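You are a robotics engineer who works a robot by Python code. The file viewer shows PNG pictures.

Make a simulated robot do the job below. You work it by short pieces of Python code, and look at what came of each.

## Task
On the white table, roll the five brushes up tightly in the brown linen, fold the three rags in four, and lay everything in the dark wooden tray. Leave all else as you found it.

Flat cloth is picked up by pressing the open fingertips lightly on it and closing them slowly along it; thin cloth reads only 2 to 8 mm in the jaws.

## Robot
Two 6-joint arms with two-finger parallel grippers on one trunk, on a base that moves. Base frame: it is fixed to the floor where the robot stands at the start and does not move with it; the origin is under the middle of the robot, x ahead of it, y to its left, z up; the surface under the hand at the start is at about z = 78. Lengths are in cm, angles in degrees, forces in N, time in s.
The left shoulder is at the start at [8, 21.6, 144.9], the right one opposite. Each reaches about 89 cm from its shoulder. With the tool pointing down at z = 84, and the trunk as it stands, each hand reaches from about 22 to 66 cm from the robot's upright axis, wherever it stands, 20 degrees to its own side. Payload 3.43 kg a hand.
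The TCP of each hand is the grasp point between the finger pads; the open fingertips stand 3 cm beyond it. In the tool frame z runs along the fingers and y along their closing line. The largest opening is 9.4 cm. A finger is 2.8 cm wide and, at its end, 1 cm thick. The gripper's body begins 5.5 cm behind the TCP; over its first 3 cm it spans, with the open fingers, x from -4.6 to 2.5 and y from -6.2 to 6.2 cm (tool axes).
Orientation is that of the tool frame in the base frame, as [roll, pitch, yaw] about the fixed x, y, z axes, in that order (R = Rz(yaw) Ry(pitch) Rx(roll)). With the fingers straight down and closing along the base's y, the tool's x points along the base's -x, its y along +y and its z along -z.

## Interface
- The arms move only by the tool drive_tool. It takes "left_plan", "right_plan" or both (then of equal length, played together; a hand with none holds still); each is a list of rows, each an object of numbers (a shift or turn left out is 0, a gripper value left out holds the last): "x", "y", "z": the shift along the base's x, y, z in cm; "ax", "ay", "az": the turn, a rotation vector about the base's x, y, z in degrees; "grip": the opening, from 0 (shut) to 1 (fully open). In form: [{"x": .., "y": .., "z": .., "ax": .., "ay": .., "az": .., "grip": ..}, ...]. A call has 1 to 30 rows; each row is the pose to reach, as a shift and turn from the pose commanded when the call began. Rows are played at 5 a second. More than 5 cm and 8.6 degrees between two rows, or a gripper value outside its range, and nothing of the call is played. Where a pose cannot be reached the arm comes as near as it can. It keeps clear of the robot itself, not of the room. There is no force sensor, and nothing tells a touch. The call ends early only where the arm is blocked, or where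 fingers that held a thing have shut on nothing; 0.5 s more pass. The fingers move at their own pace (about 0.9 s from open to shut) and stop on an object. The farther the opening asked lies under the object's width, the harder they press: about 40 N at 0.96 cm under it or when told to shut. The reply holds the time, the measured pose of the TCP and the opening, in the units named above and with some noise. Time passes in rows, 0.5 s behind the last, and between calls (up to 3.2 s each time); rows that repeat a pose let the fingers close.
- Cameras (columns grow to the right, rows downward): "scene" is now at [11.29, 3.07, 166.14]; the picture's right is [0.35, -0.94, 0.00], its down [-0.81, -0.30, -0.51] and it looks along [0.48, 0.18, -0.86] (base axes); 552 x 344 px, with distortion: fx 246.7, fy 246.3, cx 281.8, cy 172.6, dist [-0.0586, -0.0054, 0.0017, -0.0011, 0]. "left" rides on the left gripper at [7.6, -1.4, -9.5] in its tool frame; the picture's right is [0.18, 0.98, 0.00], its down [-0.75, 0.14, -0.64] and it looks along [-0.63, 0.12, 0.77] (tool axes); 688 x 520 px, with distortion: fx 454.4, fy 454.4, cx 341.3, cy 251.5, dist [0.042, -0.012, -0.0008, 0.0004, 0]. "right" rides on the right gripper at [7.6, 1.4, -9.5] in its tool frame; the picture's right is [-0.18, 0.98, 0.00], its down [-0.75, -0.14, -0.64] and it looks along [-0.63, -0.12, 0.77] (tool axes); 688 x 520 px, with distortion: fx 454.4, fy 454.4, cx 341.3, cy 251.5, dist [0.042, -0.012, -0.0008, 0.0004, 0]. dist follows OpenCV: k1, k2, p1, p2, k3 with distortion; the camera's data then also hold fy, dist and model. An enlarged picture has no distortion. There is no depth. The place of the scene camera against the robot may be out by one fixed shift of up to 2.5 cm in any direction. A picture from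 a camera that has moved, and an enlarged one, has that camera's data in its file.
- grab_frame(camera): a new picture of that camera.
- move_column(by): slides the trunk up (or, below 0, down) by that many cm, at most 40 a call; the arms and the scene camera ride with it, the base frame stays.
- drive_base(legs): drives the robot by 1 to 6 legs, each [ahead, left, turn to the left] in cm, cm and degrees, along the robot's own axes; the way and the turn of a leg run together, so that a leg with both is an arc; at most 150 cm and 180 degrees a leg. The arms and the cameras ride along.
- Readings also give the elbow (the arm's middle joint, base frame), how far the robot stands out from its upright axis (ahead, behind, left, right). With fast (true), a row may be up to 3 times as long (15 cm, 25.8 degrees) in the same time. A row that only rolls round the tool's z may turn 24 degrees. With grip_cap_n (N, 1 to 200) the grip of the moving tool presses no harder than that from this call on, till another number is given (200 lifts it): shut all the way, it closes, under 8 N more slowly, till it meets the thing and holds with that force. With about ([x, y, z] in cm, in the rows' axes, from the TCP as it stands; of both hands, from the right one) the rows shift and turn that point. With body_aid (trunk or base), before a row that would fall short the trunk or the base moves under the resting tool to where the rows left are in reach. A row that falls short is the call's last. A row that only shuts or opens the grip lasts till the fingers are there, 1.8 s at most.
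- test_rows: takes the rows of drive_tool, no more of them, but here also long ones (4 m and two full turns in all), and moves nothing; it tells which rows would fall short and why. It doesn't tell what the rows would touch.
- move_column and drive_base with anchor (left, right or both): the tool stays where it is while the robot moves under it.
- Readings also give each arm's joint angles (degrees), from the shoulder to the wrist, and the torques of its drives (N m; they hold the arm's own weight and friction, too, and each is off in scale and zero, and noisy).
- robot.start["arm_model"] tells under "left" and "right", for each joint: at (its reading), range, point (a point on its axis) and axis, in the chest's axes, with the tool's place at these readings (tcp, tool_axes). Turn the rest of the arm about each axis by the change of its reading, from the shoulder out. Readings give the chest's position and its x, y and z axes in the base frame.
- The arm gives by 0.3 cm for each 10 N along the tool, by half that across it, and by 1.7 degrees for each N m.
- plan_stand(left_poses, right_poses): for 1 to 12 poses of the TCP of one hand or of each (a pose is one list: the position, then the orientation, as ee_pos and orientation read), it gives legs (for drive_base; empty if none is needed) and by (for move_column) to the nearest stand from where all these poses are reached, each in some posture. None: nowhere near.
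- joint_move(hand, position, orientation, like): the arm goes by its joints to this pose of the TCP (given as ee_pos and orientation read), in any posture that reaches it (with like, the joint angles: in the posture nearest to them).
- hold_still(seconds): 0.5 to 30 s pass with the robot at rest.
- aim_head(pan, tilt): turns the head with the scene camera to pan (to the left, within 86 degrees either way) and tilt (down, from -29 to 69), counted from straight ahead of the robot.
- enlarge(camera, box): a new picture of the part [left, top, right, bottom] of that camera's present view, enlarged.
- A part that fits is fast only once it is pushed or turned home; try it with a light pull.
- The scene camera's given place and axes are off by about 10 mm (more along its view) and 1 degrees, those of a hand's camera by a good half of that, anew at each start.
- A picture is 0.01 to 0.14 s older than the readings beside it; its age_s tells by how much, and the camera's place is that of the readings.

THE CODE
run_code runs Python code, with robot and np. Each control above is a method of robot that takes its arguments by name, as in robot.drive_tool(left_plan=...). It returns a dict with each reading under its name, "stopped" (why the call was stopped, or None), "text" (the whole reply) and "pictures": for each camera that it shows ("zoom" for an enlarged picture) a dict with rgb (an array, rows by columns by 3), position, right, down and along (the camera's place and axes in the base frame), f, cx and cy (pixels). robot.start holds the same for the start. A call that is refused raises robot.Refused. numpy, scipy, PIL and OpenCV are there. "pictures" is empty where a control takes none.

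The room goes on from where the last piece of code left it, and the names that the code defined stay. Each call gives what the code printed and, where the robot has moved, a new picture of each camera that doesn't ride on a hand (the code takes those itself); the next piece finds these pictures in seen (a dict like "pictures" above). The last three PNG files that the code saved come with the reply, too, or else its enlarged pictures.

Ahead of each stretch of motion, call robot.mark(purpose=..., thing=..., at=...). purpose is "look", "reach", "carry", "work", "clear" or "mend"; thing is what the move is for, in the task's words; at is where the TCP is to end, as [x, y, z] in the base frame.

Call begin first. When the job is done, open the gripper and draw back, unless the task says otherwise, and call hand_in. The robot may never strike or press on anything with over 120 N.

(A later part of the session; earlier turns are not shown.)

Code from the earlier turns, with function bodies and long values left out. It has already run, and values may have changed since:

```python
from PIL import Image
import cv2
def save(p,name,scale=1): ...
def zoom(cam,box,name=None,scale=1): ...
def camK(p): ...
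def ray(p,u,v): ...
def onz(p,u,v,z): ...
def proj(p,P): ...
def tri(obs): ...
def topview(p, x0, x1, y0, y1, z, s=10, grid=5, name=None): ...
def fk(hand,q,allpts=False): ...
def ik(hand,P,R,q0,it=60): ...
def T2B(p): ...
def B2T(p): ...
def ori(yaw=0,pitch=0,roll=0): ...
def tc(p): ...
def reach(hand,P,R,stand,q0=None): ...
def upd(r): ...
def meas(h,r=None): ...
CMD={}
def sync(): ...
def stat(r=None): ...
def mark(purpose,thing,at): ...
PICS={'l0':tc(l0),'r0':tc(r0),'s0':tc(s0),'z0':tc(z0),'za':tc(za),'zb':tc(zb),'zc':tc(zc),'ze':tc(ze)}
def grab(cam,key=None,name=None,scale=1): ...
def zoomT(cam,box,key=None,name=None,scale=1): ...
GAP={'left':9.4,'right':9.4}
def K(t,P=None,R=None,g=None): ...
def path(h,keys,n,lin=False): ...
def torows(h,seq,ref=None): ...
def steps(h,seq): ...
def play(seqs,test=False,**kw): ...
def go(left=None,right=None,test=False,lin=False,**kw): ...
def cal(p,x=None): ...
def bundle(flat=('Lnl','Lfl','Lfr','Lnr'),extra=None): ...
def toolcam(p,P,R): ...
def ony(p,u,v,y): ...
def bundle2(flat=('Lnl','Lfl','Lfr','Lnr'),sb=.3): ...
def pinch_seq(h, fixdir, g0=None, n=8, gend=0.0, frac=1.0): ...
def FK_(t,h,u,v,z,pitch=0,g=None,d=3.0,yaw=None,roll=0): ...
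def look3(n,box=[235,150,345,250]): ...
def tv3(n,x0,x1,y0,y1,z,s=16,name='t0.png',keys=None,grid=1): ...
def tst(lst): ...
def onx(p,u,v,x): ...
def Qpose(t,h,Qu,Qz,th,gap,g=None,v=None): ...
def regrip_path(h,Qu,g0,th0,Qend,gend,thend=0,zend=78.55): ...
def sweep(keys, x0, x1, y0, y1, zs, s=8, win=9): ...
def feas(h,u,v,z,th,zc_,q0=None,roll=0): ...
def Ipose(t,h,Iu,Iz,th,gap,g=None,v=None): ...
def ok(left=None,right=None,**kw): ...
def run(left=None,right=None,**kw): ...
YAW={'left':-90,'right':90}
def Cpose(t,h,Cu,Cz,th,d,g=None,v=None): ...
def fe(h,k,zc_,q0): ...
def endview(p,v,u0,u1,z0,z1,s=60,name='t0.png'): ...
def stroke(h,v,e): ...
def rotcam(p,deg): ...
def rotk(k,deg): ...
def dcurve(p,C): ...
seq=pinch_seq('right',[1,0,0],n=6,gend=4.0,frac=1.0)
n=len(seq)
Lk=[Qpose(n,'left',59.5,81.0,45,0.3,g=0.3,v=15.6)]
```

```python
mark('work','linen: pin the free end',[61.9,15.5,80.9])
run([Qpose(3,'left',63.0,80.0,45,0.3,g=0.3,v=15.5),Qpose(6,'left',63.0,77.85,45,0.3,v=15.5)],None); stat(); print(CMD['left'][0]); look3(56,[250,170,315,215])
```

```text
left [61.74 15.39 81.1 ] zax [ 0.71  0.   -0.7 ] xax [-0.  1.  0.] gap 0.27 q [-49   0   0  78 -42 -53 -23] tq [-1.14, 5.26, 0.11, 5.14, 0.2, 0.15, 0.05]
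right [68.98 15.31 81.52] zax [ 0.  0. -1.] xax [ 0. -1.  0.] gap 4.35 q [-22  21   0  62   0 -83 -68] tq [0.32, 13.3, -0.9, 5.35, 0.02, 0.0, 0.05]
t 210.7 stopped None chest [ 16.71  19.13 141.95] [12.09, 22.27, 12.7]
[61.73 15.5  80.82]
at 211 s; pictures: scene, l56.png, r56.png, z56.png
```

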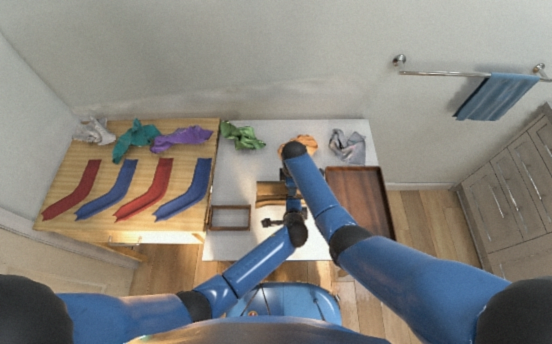

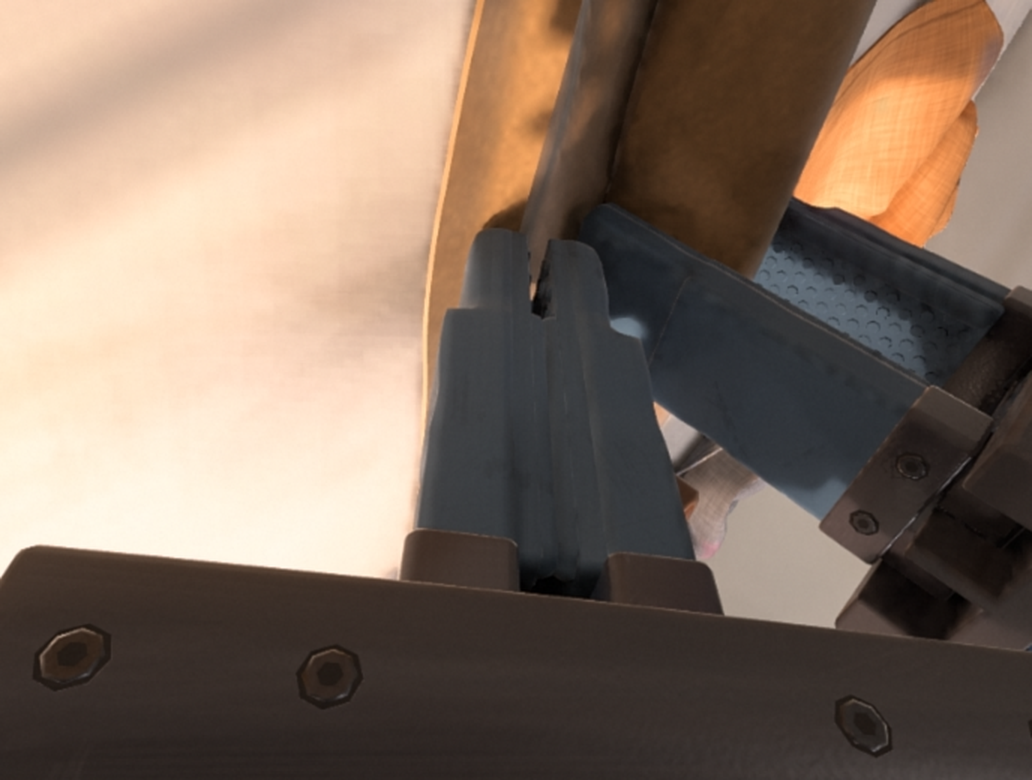

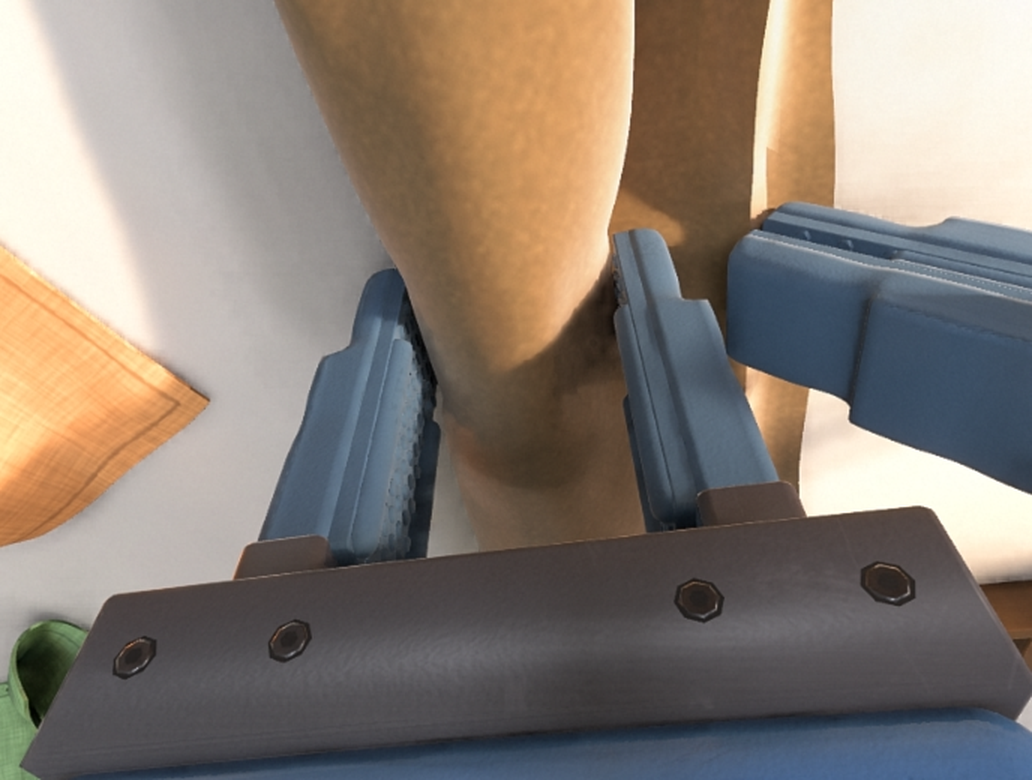

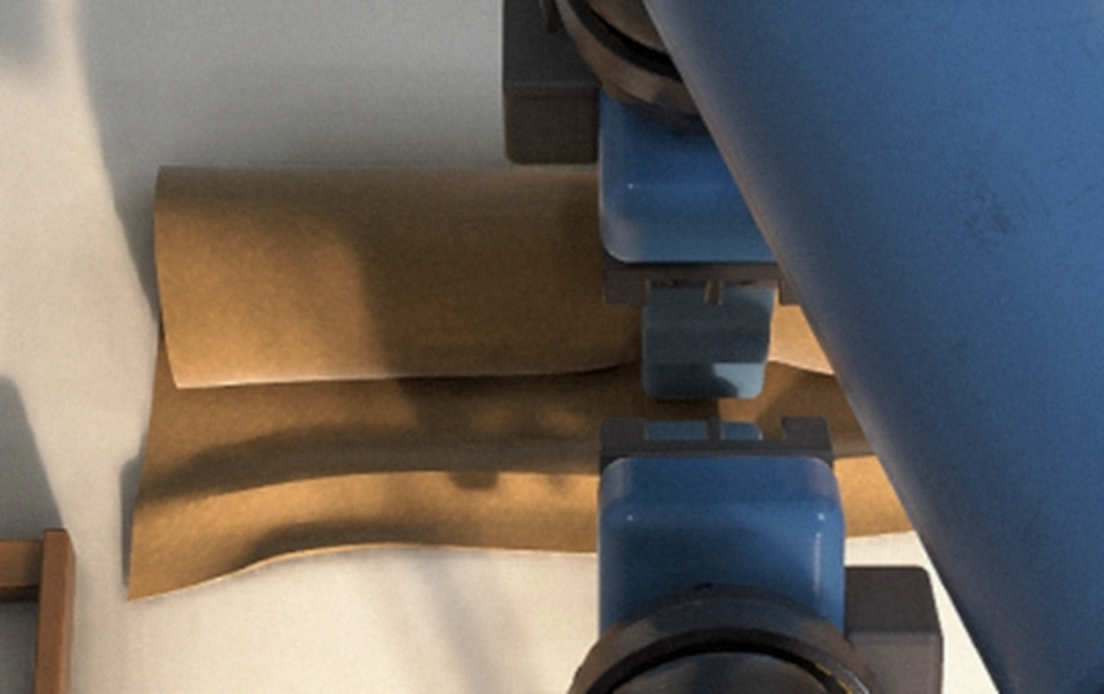

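```python
mark('work','linen roll: tighten',[71.6,15.3,81.4])
Rk=[FK_(2,'right',69.4,15.3,78.42,0,g=3.4),FK_(5,'right',69.6,15.3,78.43,0,g=2.9)]
run(None,Rk,lin=True); stat()
Rk=[FK_(2,'right',70.1,15.3,78.42,0,g=3.75),FK_(8,'right',71.5,15.3,78.42,0,g=3.75)]
run(None,Rk,lin=True); stat(); look3(57,[250,165,315,210])
```

```text
left [61.65 15.35 81.11] zax [ 0.71  0.   -0.7 ] xax [-0.  1.  0.] gap 0.3 q [-49   0   0  78 -42 -53 -23] tq [-1.01, 5.82, 0.23, 5.79, 0.15, -0.08, -0.04]
right [69.5  15.26 81.46] zax [ 0. -0. -1.] xax [-0. -1.  0.] gap 3.0 q [-22  22   0  60   0 -82 -68] tq [0.52, 13.78, -0.85, 5.33, 0.04, -0.09, 0.0]
t 212.5 stopped None chest [ 16.7   19.11 141.94] [12.06, 22.25, 12.7]
left [61.67 15.36 81.11] zax [ 0.71  0.   -0.7 ] xax [-0.  1.  0.] gap 0.3 q [-49   0   0  78 -42 -53 -23] tq [-0.31, 5.78, 0.3, 5.66, 0.11, -0.1, -0.02]
right [71.36 15.29 81.48] zax [ 0.  0. -1.] xax [-0. -1. -0.] gap 3.78 q [-21  26   0  54   0 -80 -69] tq [0.79, 15.69, -0.81, 5.82, -0.05, 0.15, 0.01]
t 214.6 stopped None chest [ 16.71  19.12 141.94] [12.09, 22.26, 12.7]
at 215 s; pictures: scene, l57.png, r57.png, z57.png
```

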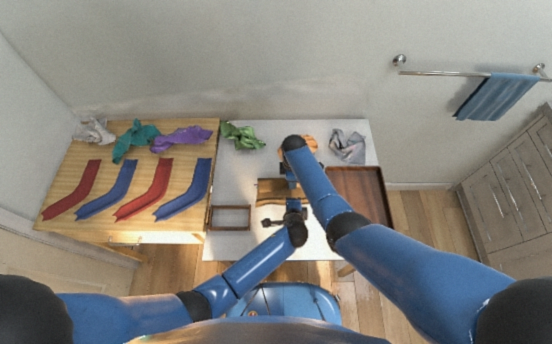

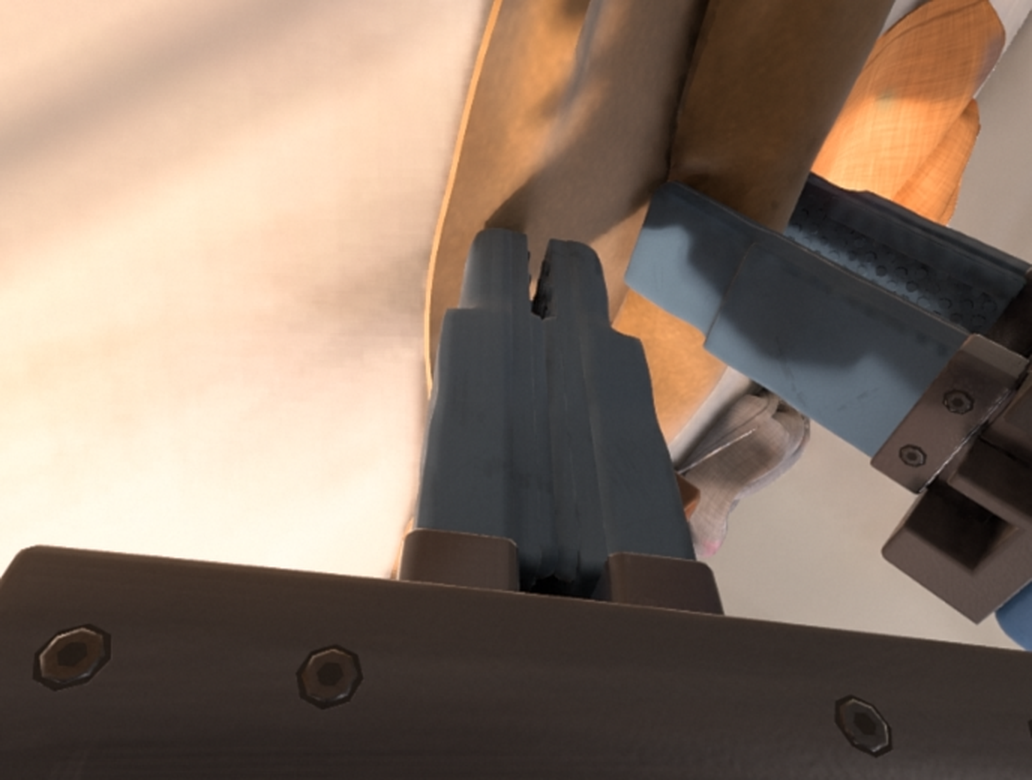

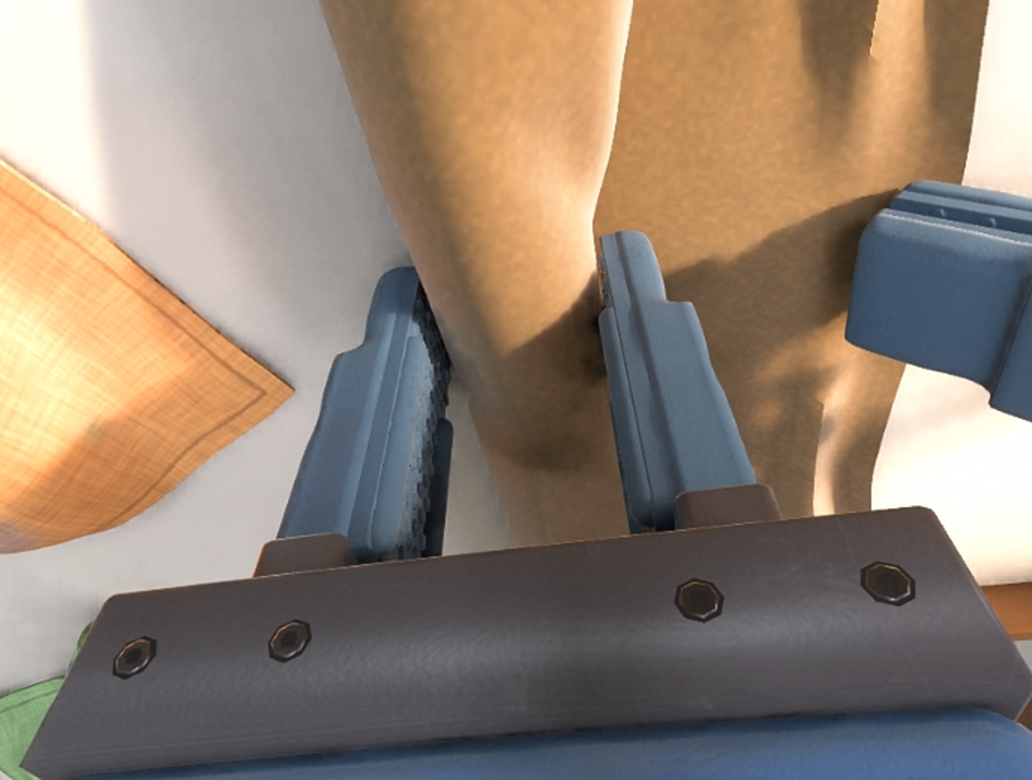

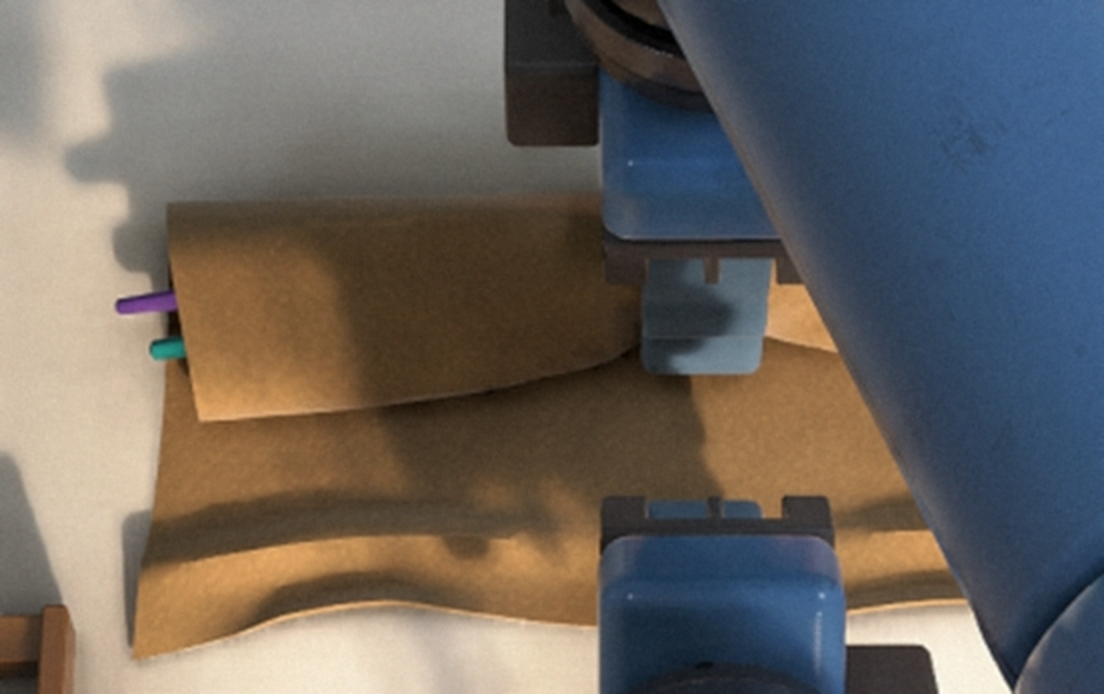

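```python
tv3(57,59,77,4,33,79.2,s=27,keys=['z57','r57','l57'])
```

```text
at 215 s; pictures: t0.png
```

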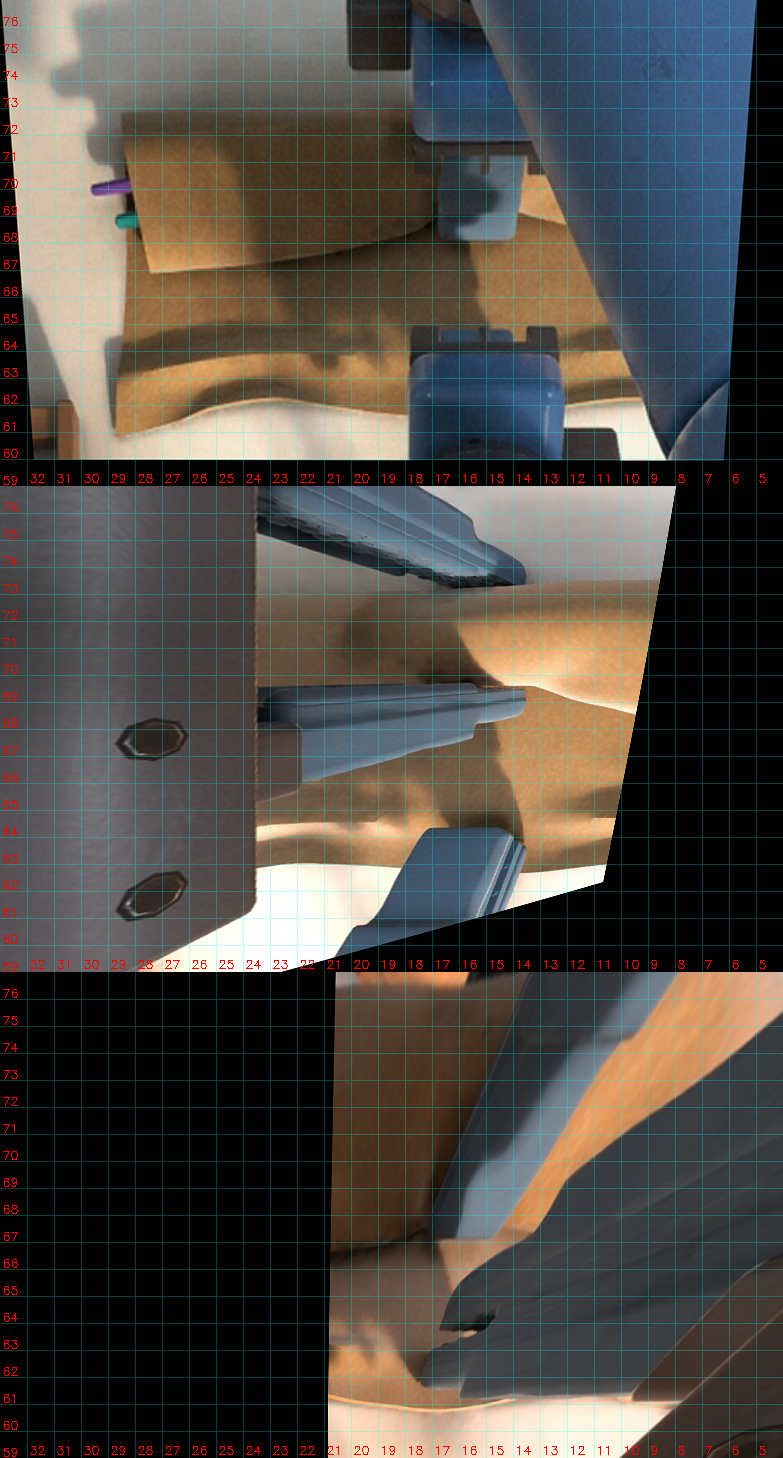

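```python
ks=['za','zb','l2','l3','l4','l5','z8','z9']
ims=[cv2.resize(PICS[k]['rgb'],(516,360)) for k in ks]
Image.fromarray(np.vstack([np.hstack(ims[i:i+2]) for i in range(0,8,2)])).save('t0.png')
```

```text
at 215 s; pictures: t0.png
```

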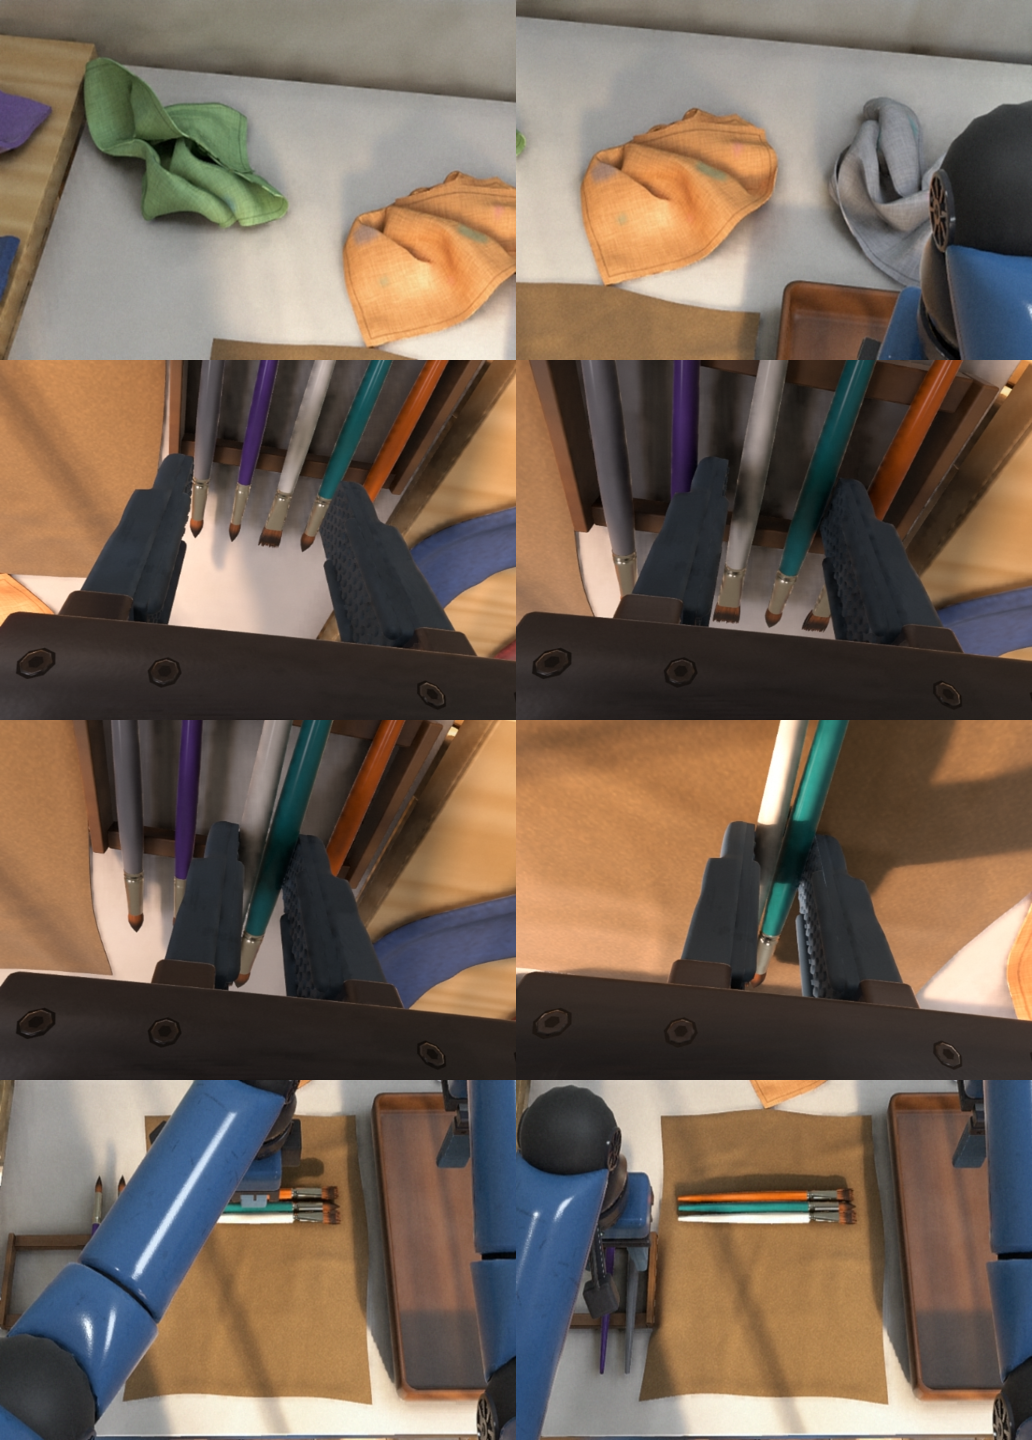

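```python
def DG(t,h,C,th,d=1.9,g=None,lean=0,off=0):
    # deep grip: C roll centre, fingertips d past the centre, lean outward about the closing axis
    s=1 if h=='left' else -1
    R=ori(YAW[h],th,-s*lean)
    return K(t,np.array(C,float)+(d-3.0)*R[:,2]+off*np.array([np.cos(np.radians(th)),0,np.sin(np.radians(th))]),R,g)
print(DG(1,'left',[0,0,0],0,lean=20)['R'][:,2],DG(1,'right',[0,0,0],0,lean=20)['R'][:,2])
def feas(h,k,st):
    best=(None,9)
    for q0 in ([[-30,20,0,60,-10,-90,-40],[-40,-20,0,90,-60,-30,0]] if h=='left' else [[-22,20,0,60,0,-90,-68],[-30,-20,0,90,-20,-10,-50]]):
        q,e=reach(h,k['P'],k['R'],st,q0)
        if e<best[1]: best=(q,e)
    return best
for cz in [141.94,136]:
  for h,v in [('left',22.5),('right',16.3)]:
    for z in [85,87.5]:
        row=[]
        for u in [60,62,64,66,68]:
            lo=None
            for th in range(-45,1,3):
                q,e=feas(h,DG(1,h,[u,v,z],th,lean=10),(16.8,19.1,cz))
                if e<.05 and abs(q[5])<113 and q[3]>12: lo=th;break
            row.append(lo)
        print(cz,h,z,row)
```

```text
[ 0.   -0.34 -0.94] [ 0.    0.34 -0.94]
141.94 left 85 [-45, -42, -39, -36, -30]
141.94 left 87.5 [-24, -27, -42, -39, -33]
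141.94 right 85 [-45, -42, -39, -33, -30]
141.94 right 87.5 [-24, -45, -42, -39, -33]
136 left 85 [-12, -12, -15, -45, -39]
136 left 87.5 [-6, -6, -9, -9, -12]
136 right 85 [-12, -15, -15, -45, -39]
136 right 87.5 [-6, -6, -9, -12, -15]
at 215 s; pictures: none, as the robot has not moved
```

```python
Rk=[FK_(3,'right',72.1,15.3,78.35,0,g=3.75),FK_(4,'right',72.3,15.3,78.33,0,g=3.3),FK_(5,'right',72.3,15.3,78.335,0,g=0)]
run(None,Rk,lin=True,grip_cap_n=12); stat(); look3(58,[250,165,315,210])
```

```text
left [61.77 15.36 81.1 ] zax [ 0.71  0.   -0.7 ] xax [-0.  1. -0.] gap 0.27 q [-48   0   0  78 -42 -53 -23] tq [-1.0, 4.88, 0.32, 5.52, 0.39, -0.26, 0.04]
right [72.05 15.31 81.4 ] zax [-0.01 -0.   -1.  ] xax [ 0. -1.  0.] gap 3.48 q [-20  28   0  51   0 -79 -70] tq [1.23, 17.19, -0.9, 6.63, -0.39, 0.84, 0.04]
t 216.5 stopped None chest [ 16.69  19.11 141.94] [12.09, 22.26, 12.7]
at 217 s; pictures: scene, l58.png, r58.png, z58.png
```

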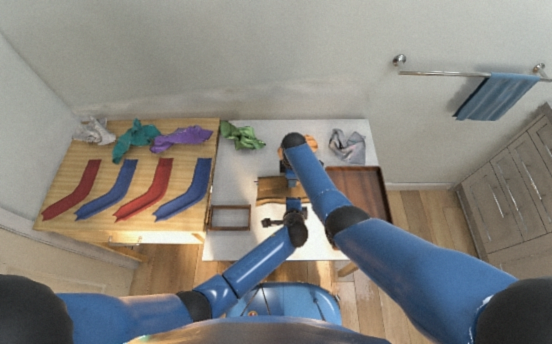

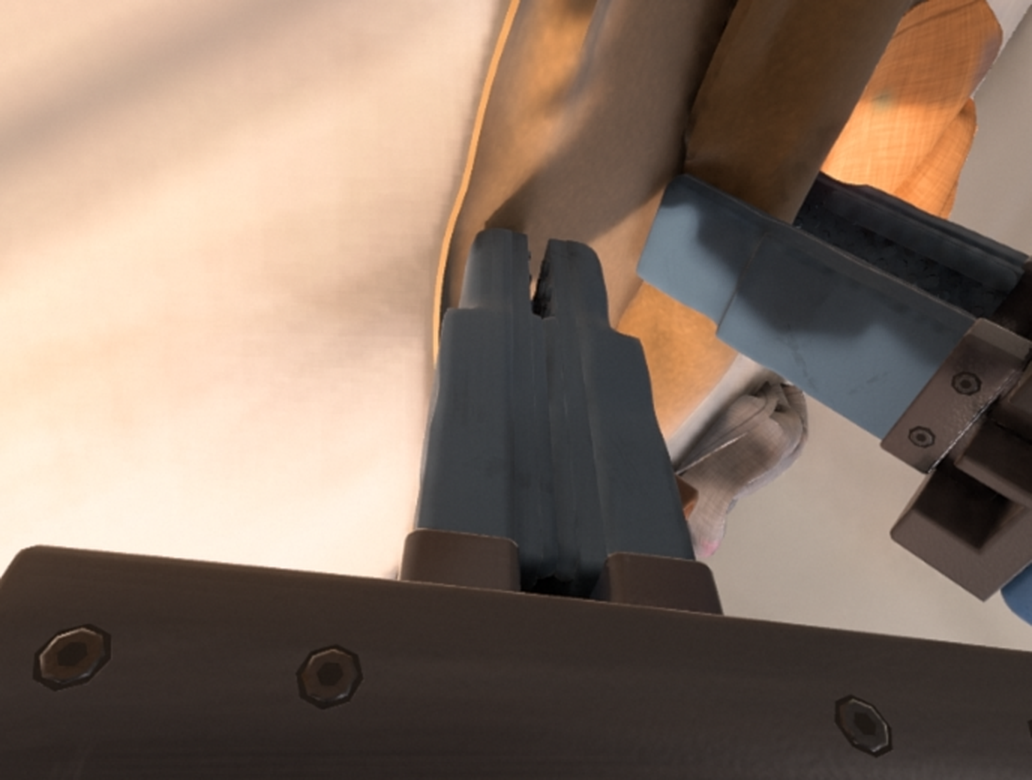

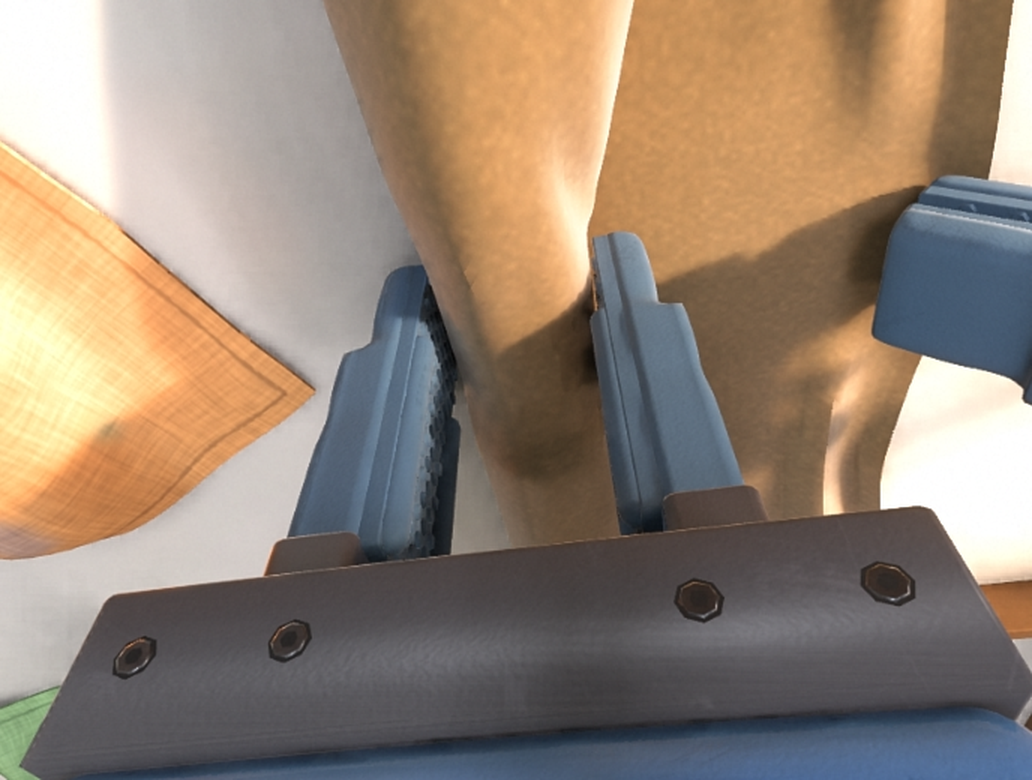

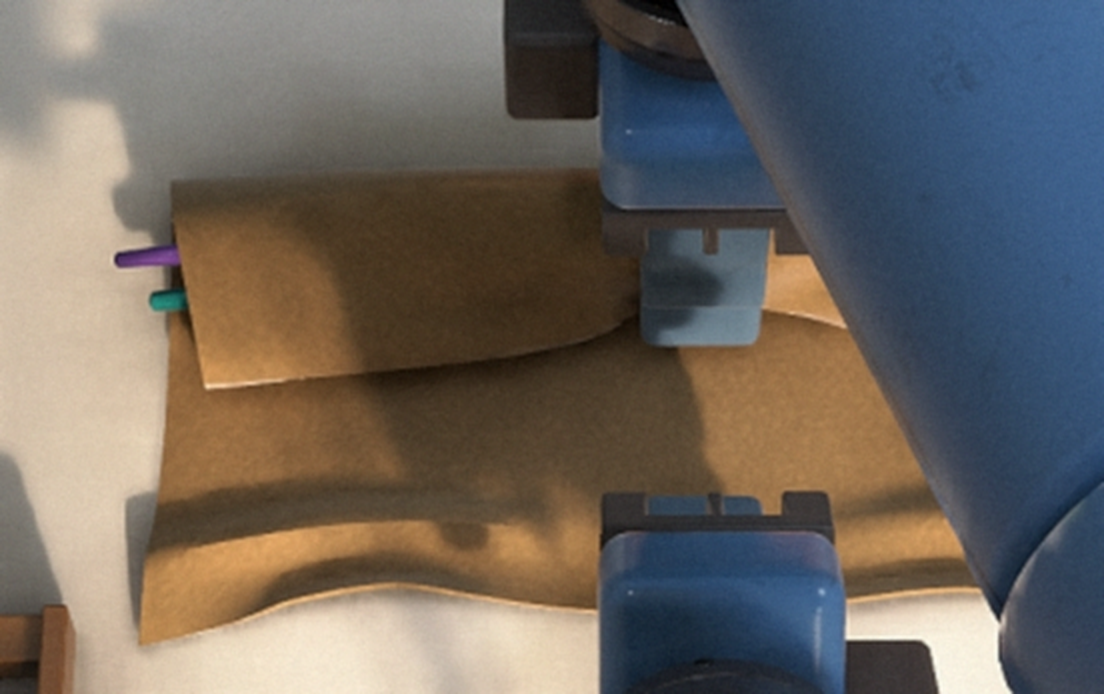

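```python
Lk=[Qpose(2,'left',62.3,80.2,45,0.3,g=0.3,v=16.5),FK_(7,'left',58.5,27,84.5,12,g=4),FK_(10,'left',60,33.5,85.5,-12,g=6.5,roll=-5),DG(13,'left',[64.5,35.5,87],-35,g=7.5,lean=10)]
Rk=[FK_(4,'right',72.2,15.3,78.36,0,g=0),FK_(8,'right',71.6,15.5,79.8,0,g=0),FK_(13,'right',70.2,15.8,81.5,0,g=0)]
mark('work','linen roll: wind up the free end',[70.2,15.8,84.5])
run(Lk,Rk); stat(); look3(59,[240,150,320,220])
```

```text
left hand would fall short: row 12, 13 (row 12: joint 5 at its end (1 is at the shoulder); short by 1.6 cm and 6.0 degrees; the last pose is in reach with the trunk moved by 5.0 cm; with body_aid the robot looks for a place from which the rows are in reach)
Traceback (most recent call last):
  File "code103", line 4, in <module>
    run(Lk,Rk); stat(); look3(59,[240,150,320,220])
    ~~~^^^^^^^
  File "code58", line 17, in run
    if not ok(left,right,**kw): raise Exception('plan refused')
                                ^^^^^^^^^^^^^^^^^^^^^^^^^^^^^^^
Exception: plan refused
at 217 s; pictures: scene
```

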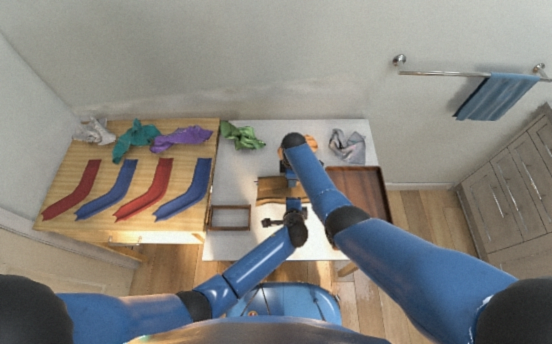

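```python
for v in [34.5,30,26,22.5]:
    for z in [84,86]:
        row=[]
        for u in [62,64,66,68,70]:
            lo=None
            for th in range(-45,1,3):
                q,e=feas('left',DG(1,'left',[u,v,z],th,lean=10),(16.8,19.1,141.94))
                if e<.05 and abs(q[5])<112 and q[3]>12: lo=th;break
            row.append(lo)
        print(v,z,row)
Lk=[Qpose(2,'left',62.3,80.2,45,0.3,g=0.3,v=16.5),FK_(7,'left',59,27,84.5,12,g=4),FK_(10,'left',63,33.5,85,-8,g=6.5,roll=-5),DG(13,'left',[67.5,35.5,86],-20,g=7.5,lean=10)]
print(ok(Lk,Rk))
```

```text
34.5 84 [-45, -42, -36, -33, -27]
34.5 86 [-18, -45, -39, -36, -33]
30 84 [-45, -42, -36, -33, -27]
30 86 [-21, -45, -39, -36, -30]
26 84 [-42, -39, -36, -30, -27]
26 86 [-45, -42, -39, -33, -30]
22.5 84 [-42, -36, -33, -30, -24]
22.5 86 [-45, -42, -36, -33, -27]
True
at 217 s; pictures: scene
```

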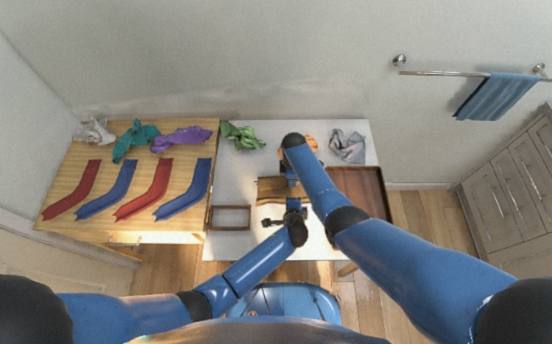

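```python
mark('work','linen roll: wind up the free end',[70.2,15.8,84.5])
run(Lk,Rk); stat(); look3(59,[240,150,320,220])
```

```text
left [67.91 35.7  87.03] zax [-0.34 -0.17 -0.92] xax [-0.06  0.98 -0.16] gap 7.53 q [  -2   25    0   64   11 -108  -85] tq [-0.36, 14.25, 0.49, 8.07, 0.22, -0.41, 0.0]
right [70.2  15.76 84.46] zax [-0. -0. -1.] xax [ 0. -1.  0.] gap 1.4 q [-22  22   0  66   0 -88 -68] tq [0.49, 14.93, -0.83, 6.06, 0.02, -0.01, 0.01]
t 219.6 stopped None chest [ 16.87  19.11 141.94] [12.09, 22.27, 12.7]
at 220 s; pictures: scene, l59.png, r59.png, z59.png
```

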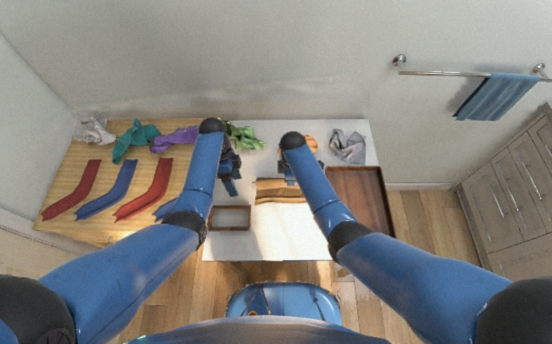

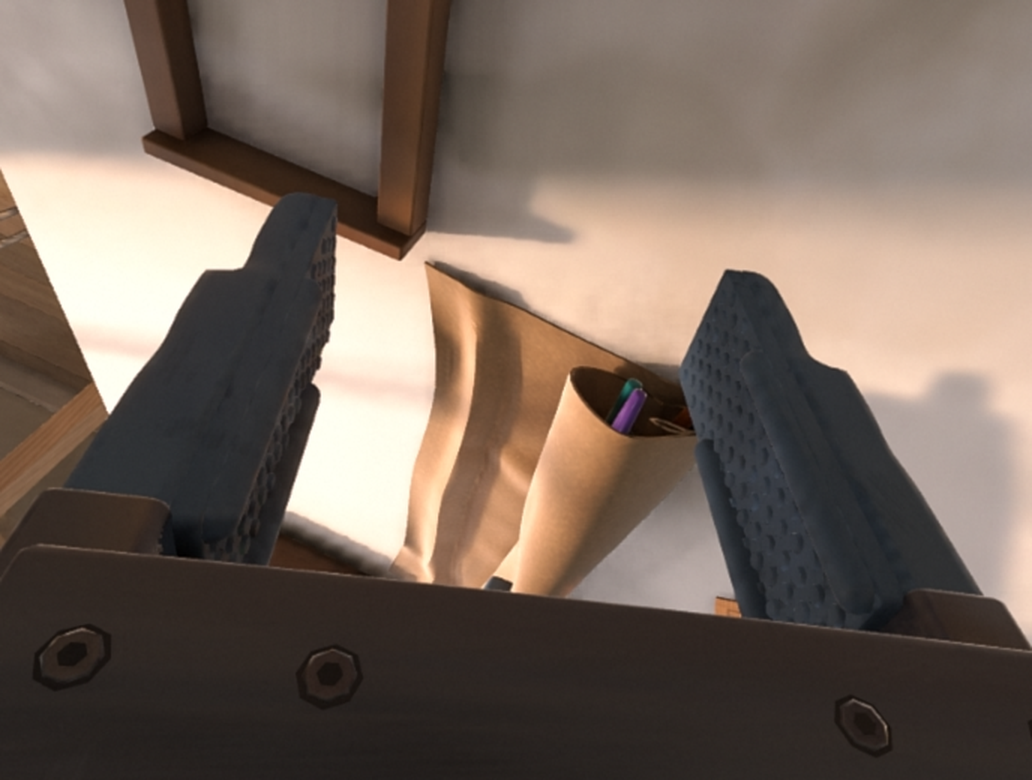

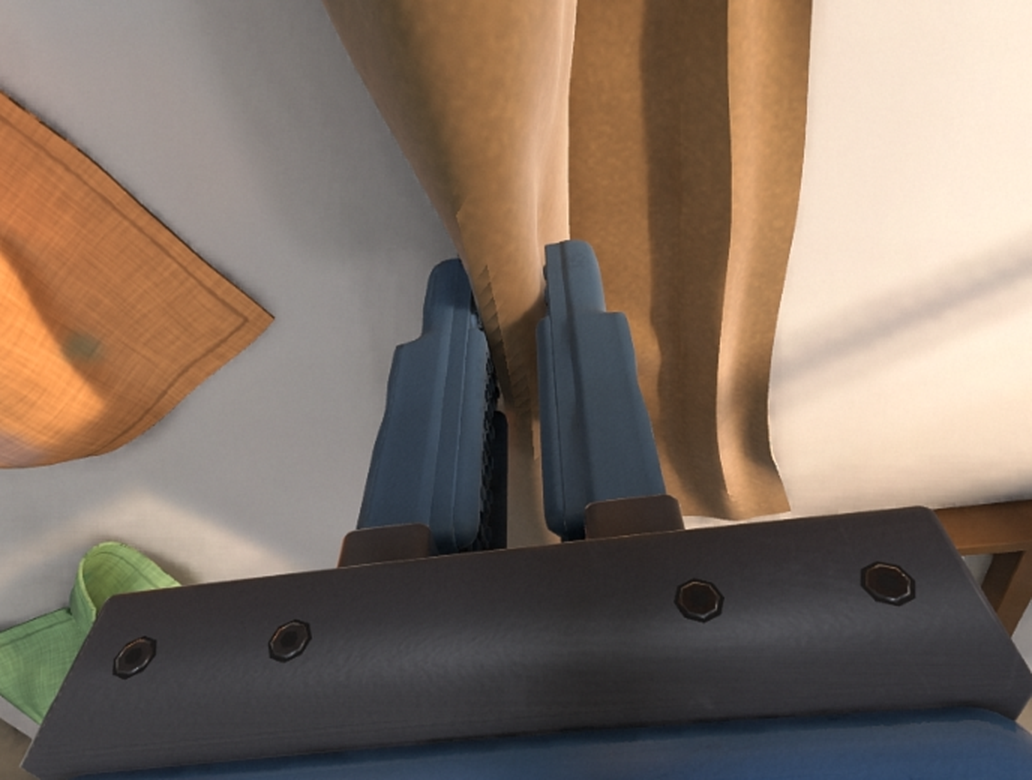

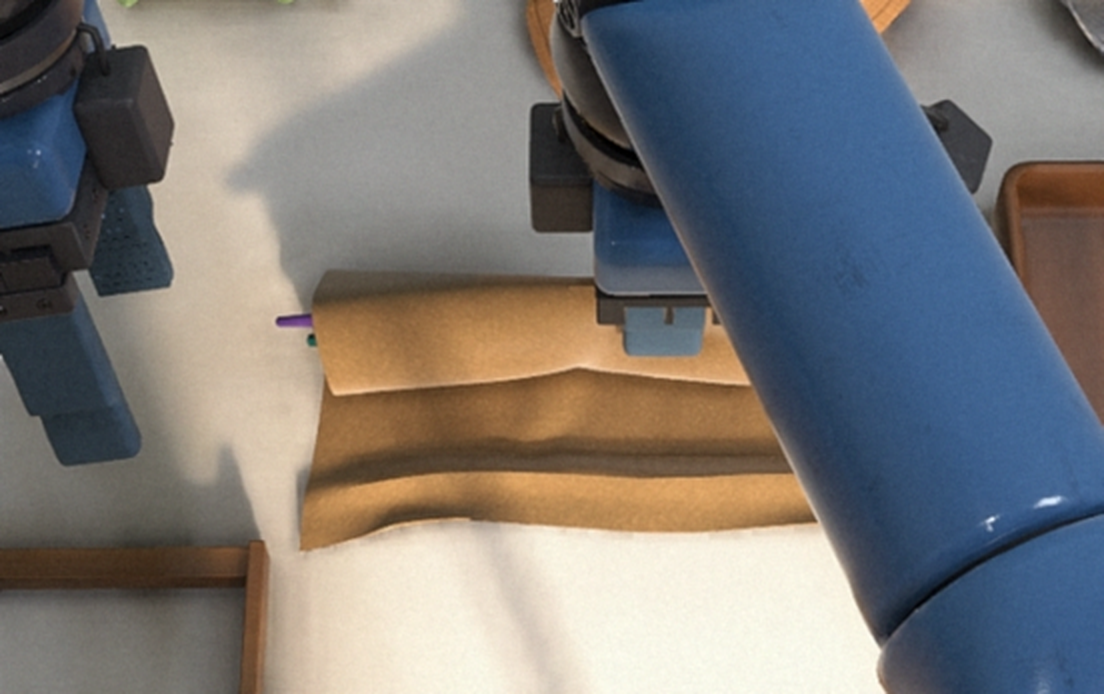

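```python
zoomT('left',[350,220,490,325],'le59','t0.png',1.5)
endview(cal('le59'),28.9,64,76,77,85,s=70,name='t1.png')
```

```text
at 220 s; pictures: t0.png, t1.png
```

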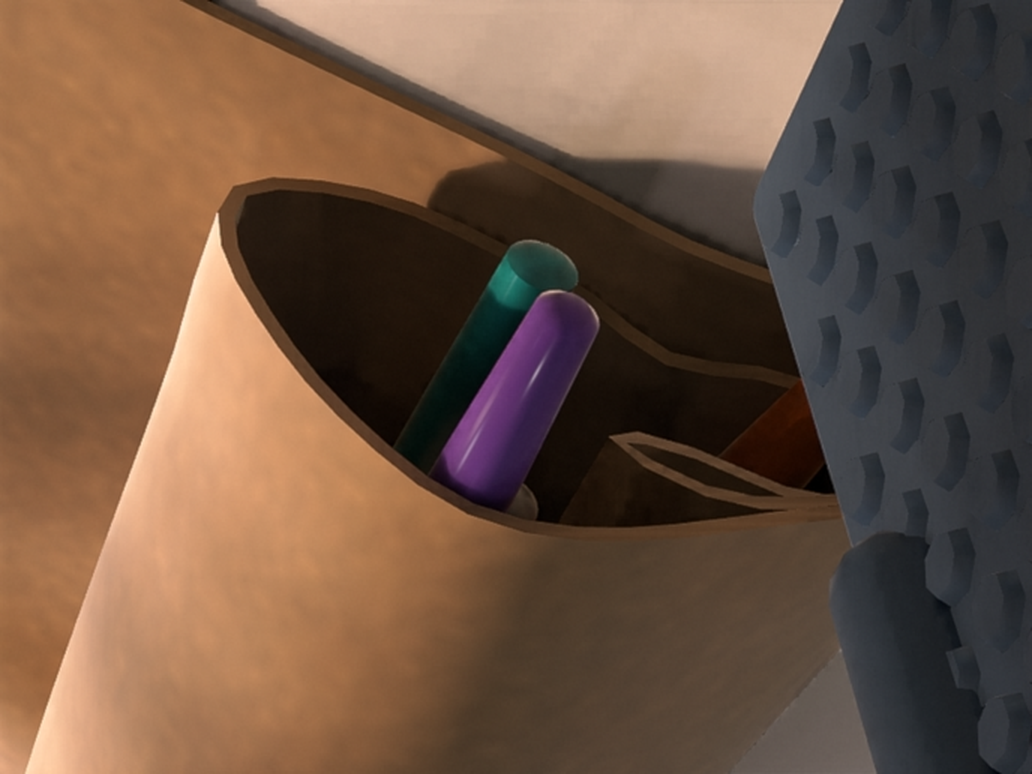

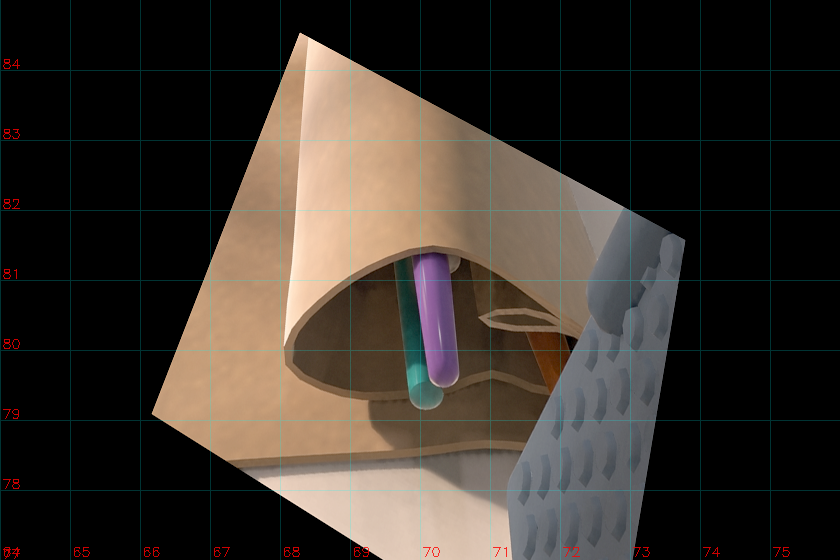

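```python
Rk=[FK_(7,'right',67.0,16.0,85.3,0,g=0)]
Lk=[DG(7,'left',[67.0,34.0,84.2],-31,d=2.2,g=7.5,lean=10)]
mark('work','linen roll: wind up the free end',[67,16,88.3])
run(Lk,Rk); stat(); look3(60,[240,150,320,220])
```

```text
left [67.39 34.16 84.9 ] zax [-0.5  -0.17 -0.85] xax [-0.09  0.99 -0.15] gap 7.53 q [  -3   34    0   42   12 -105  -84] tq [-0.44, 15.99, 0.37, 7.3, 0.17, -0.88, 0.04]
right [66.96 15.91 88.29] zax [-0. -0. -1.] xax [ 0. -1.  0.] gap 1.4 q [-24  17   0  81   0 -98 -66] tq [0.55, 13.64, -0.81, 6.22, 0.03, 0.01, 0.0]
t 222.2 stopped None chest [ 16.84  19.11 141.94] [12.09, 22.26, 12.7]
at 222 s; pictures: scene, l60.png, r60.png, z60.png
```

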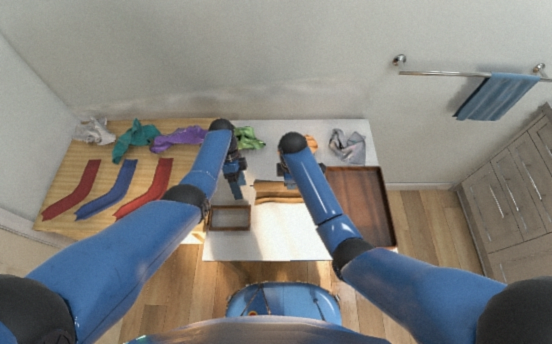

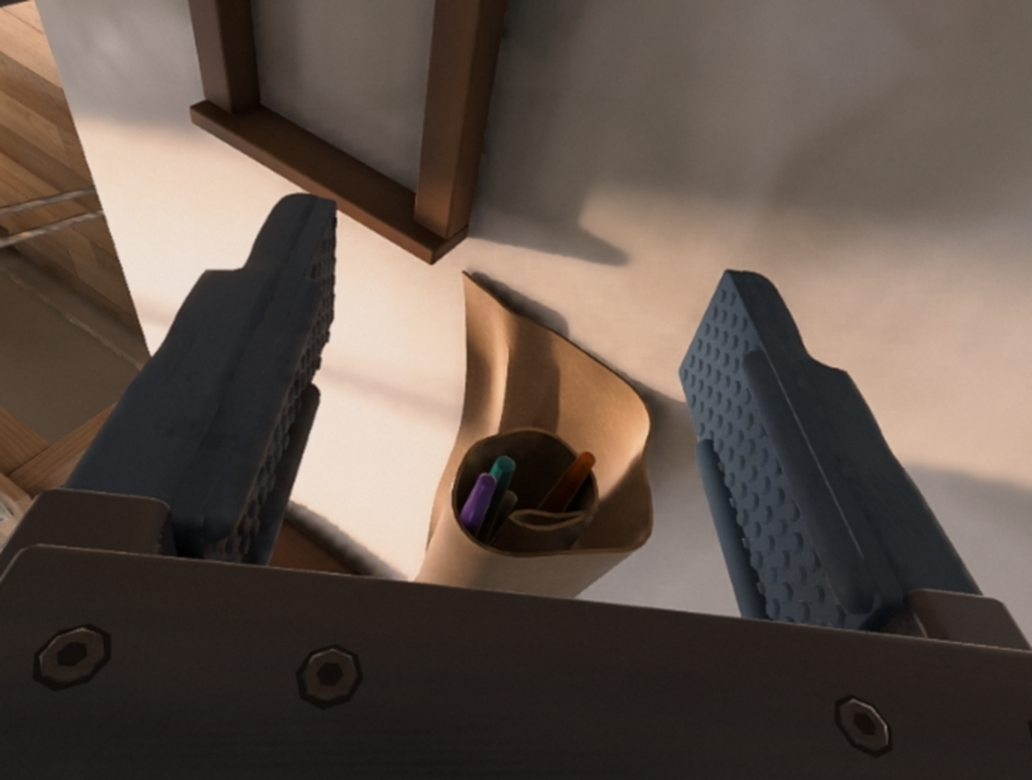

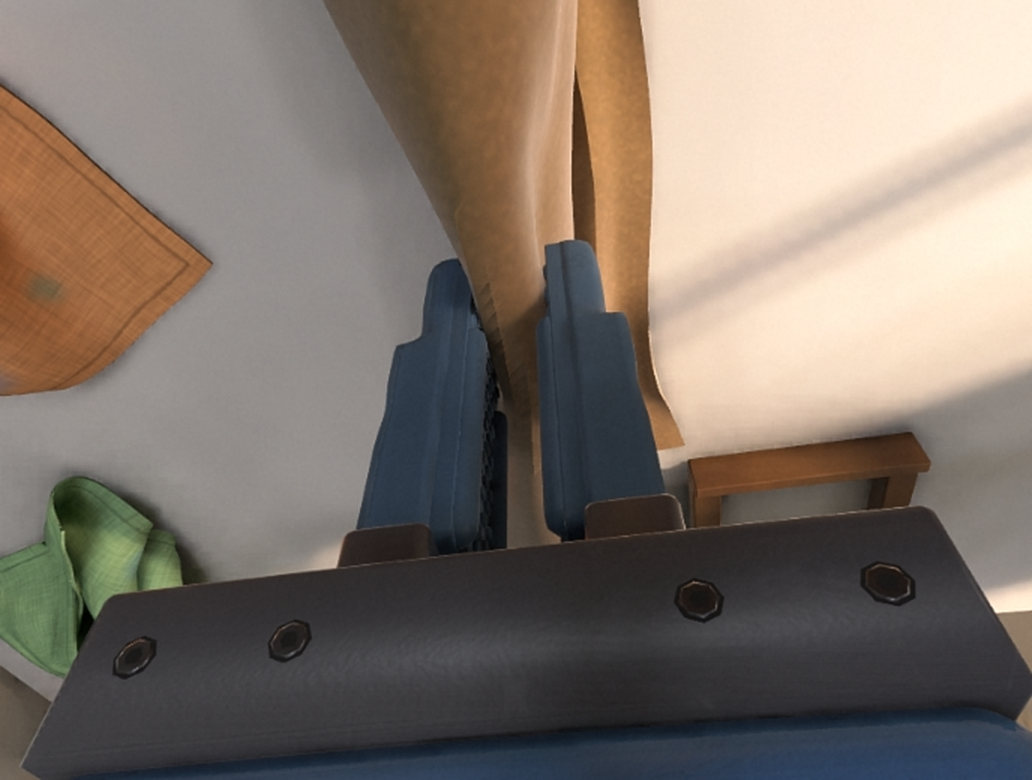

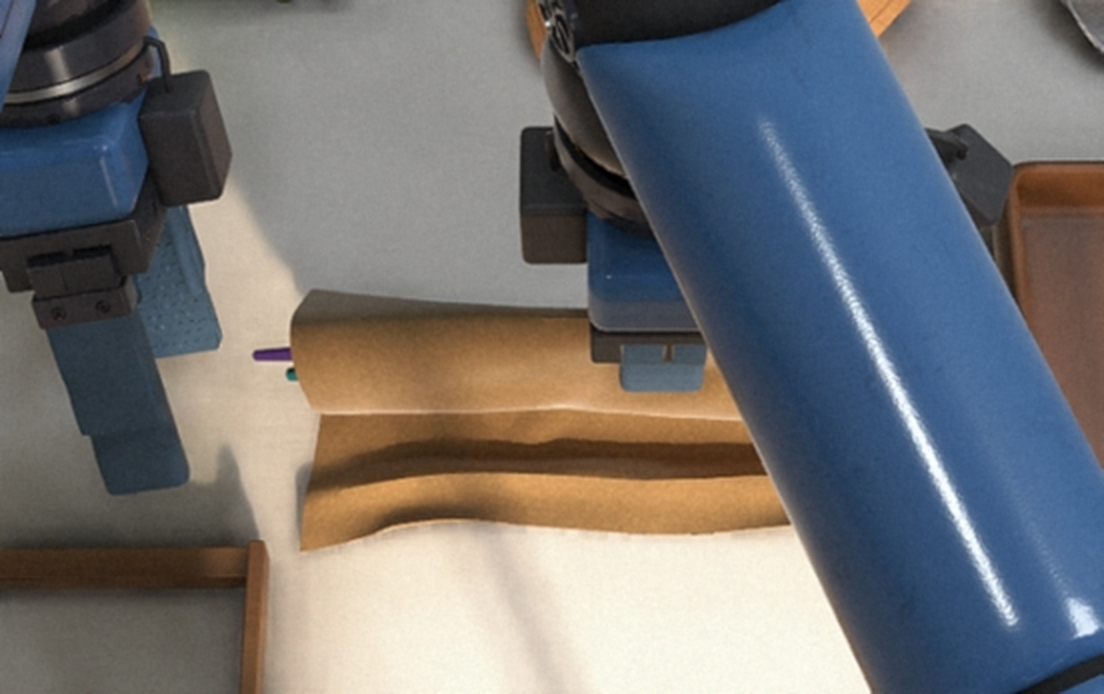

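```python
zoomT('left',[280,250,460,400],'le60','t0.png',1.5)
endview(cal('l60'),29.0,59,74,77,88,s=60,name='t1.png')
print(tri([(cal('l60'),486/1.5,478/1.5),(cal('z60'),254/2,355/2)]),tri([(cal('l60'),503/1.5,465/1.5),(cal('z60'),288/2,374/2)]))
```

```text
(array([66.97, 30.35, 84.56]), [0.01, 0.01]) (array([66.84, 29.26, 83.33]), [0.02, 0.02])
at 222 s; pictures: t0.png, t1.png
```

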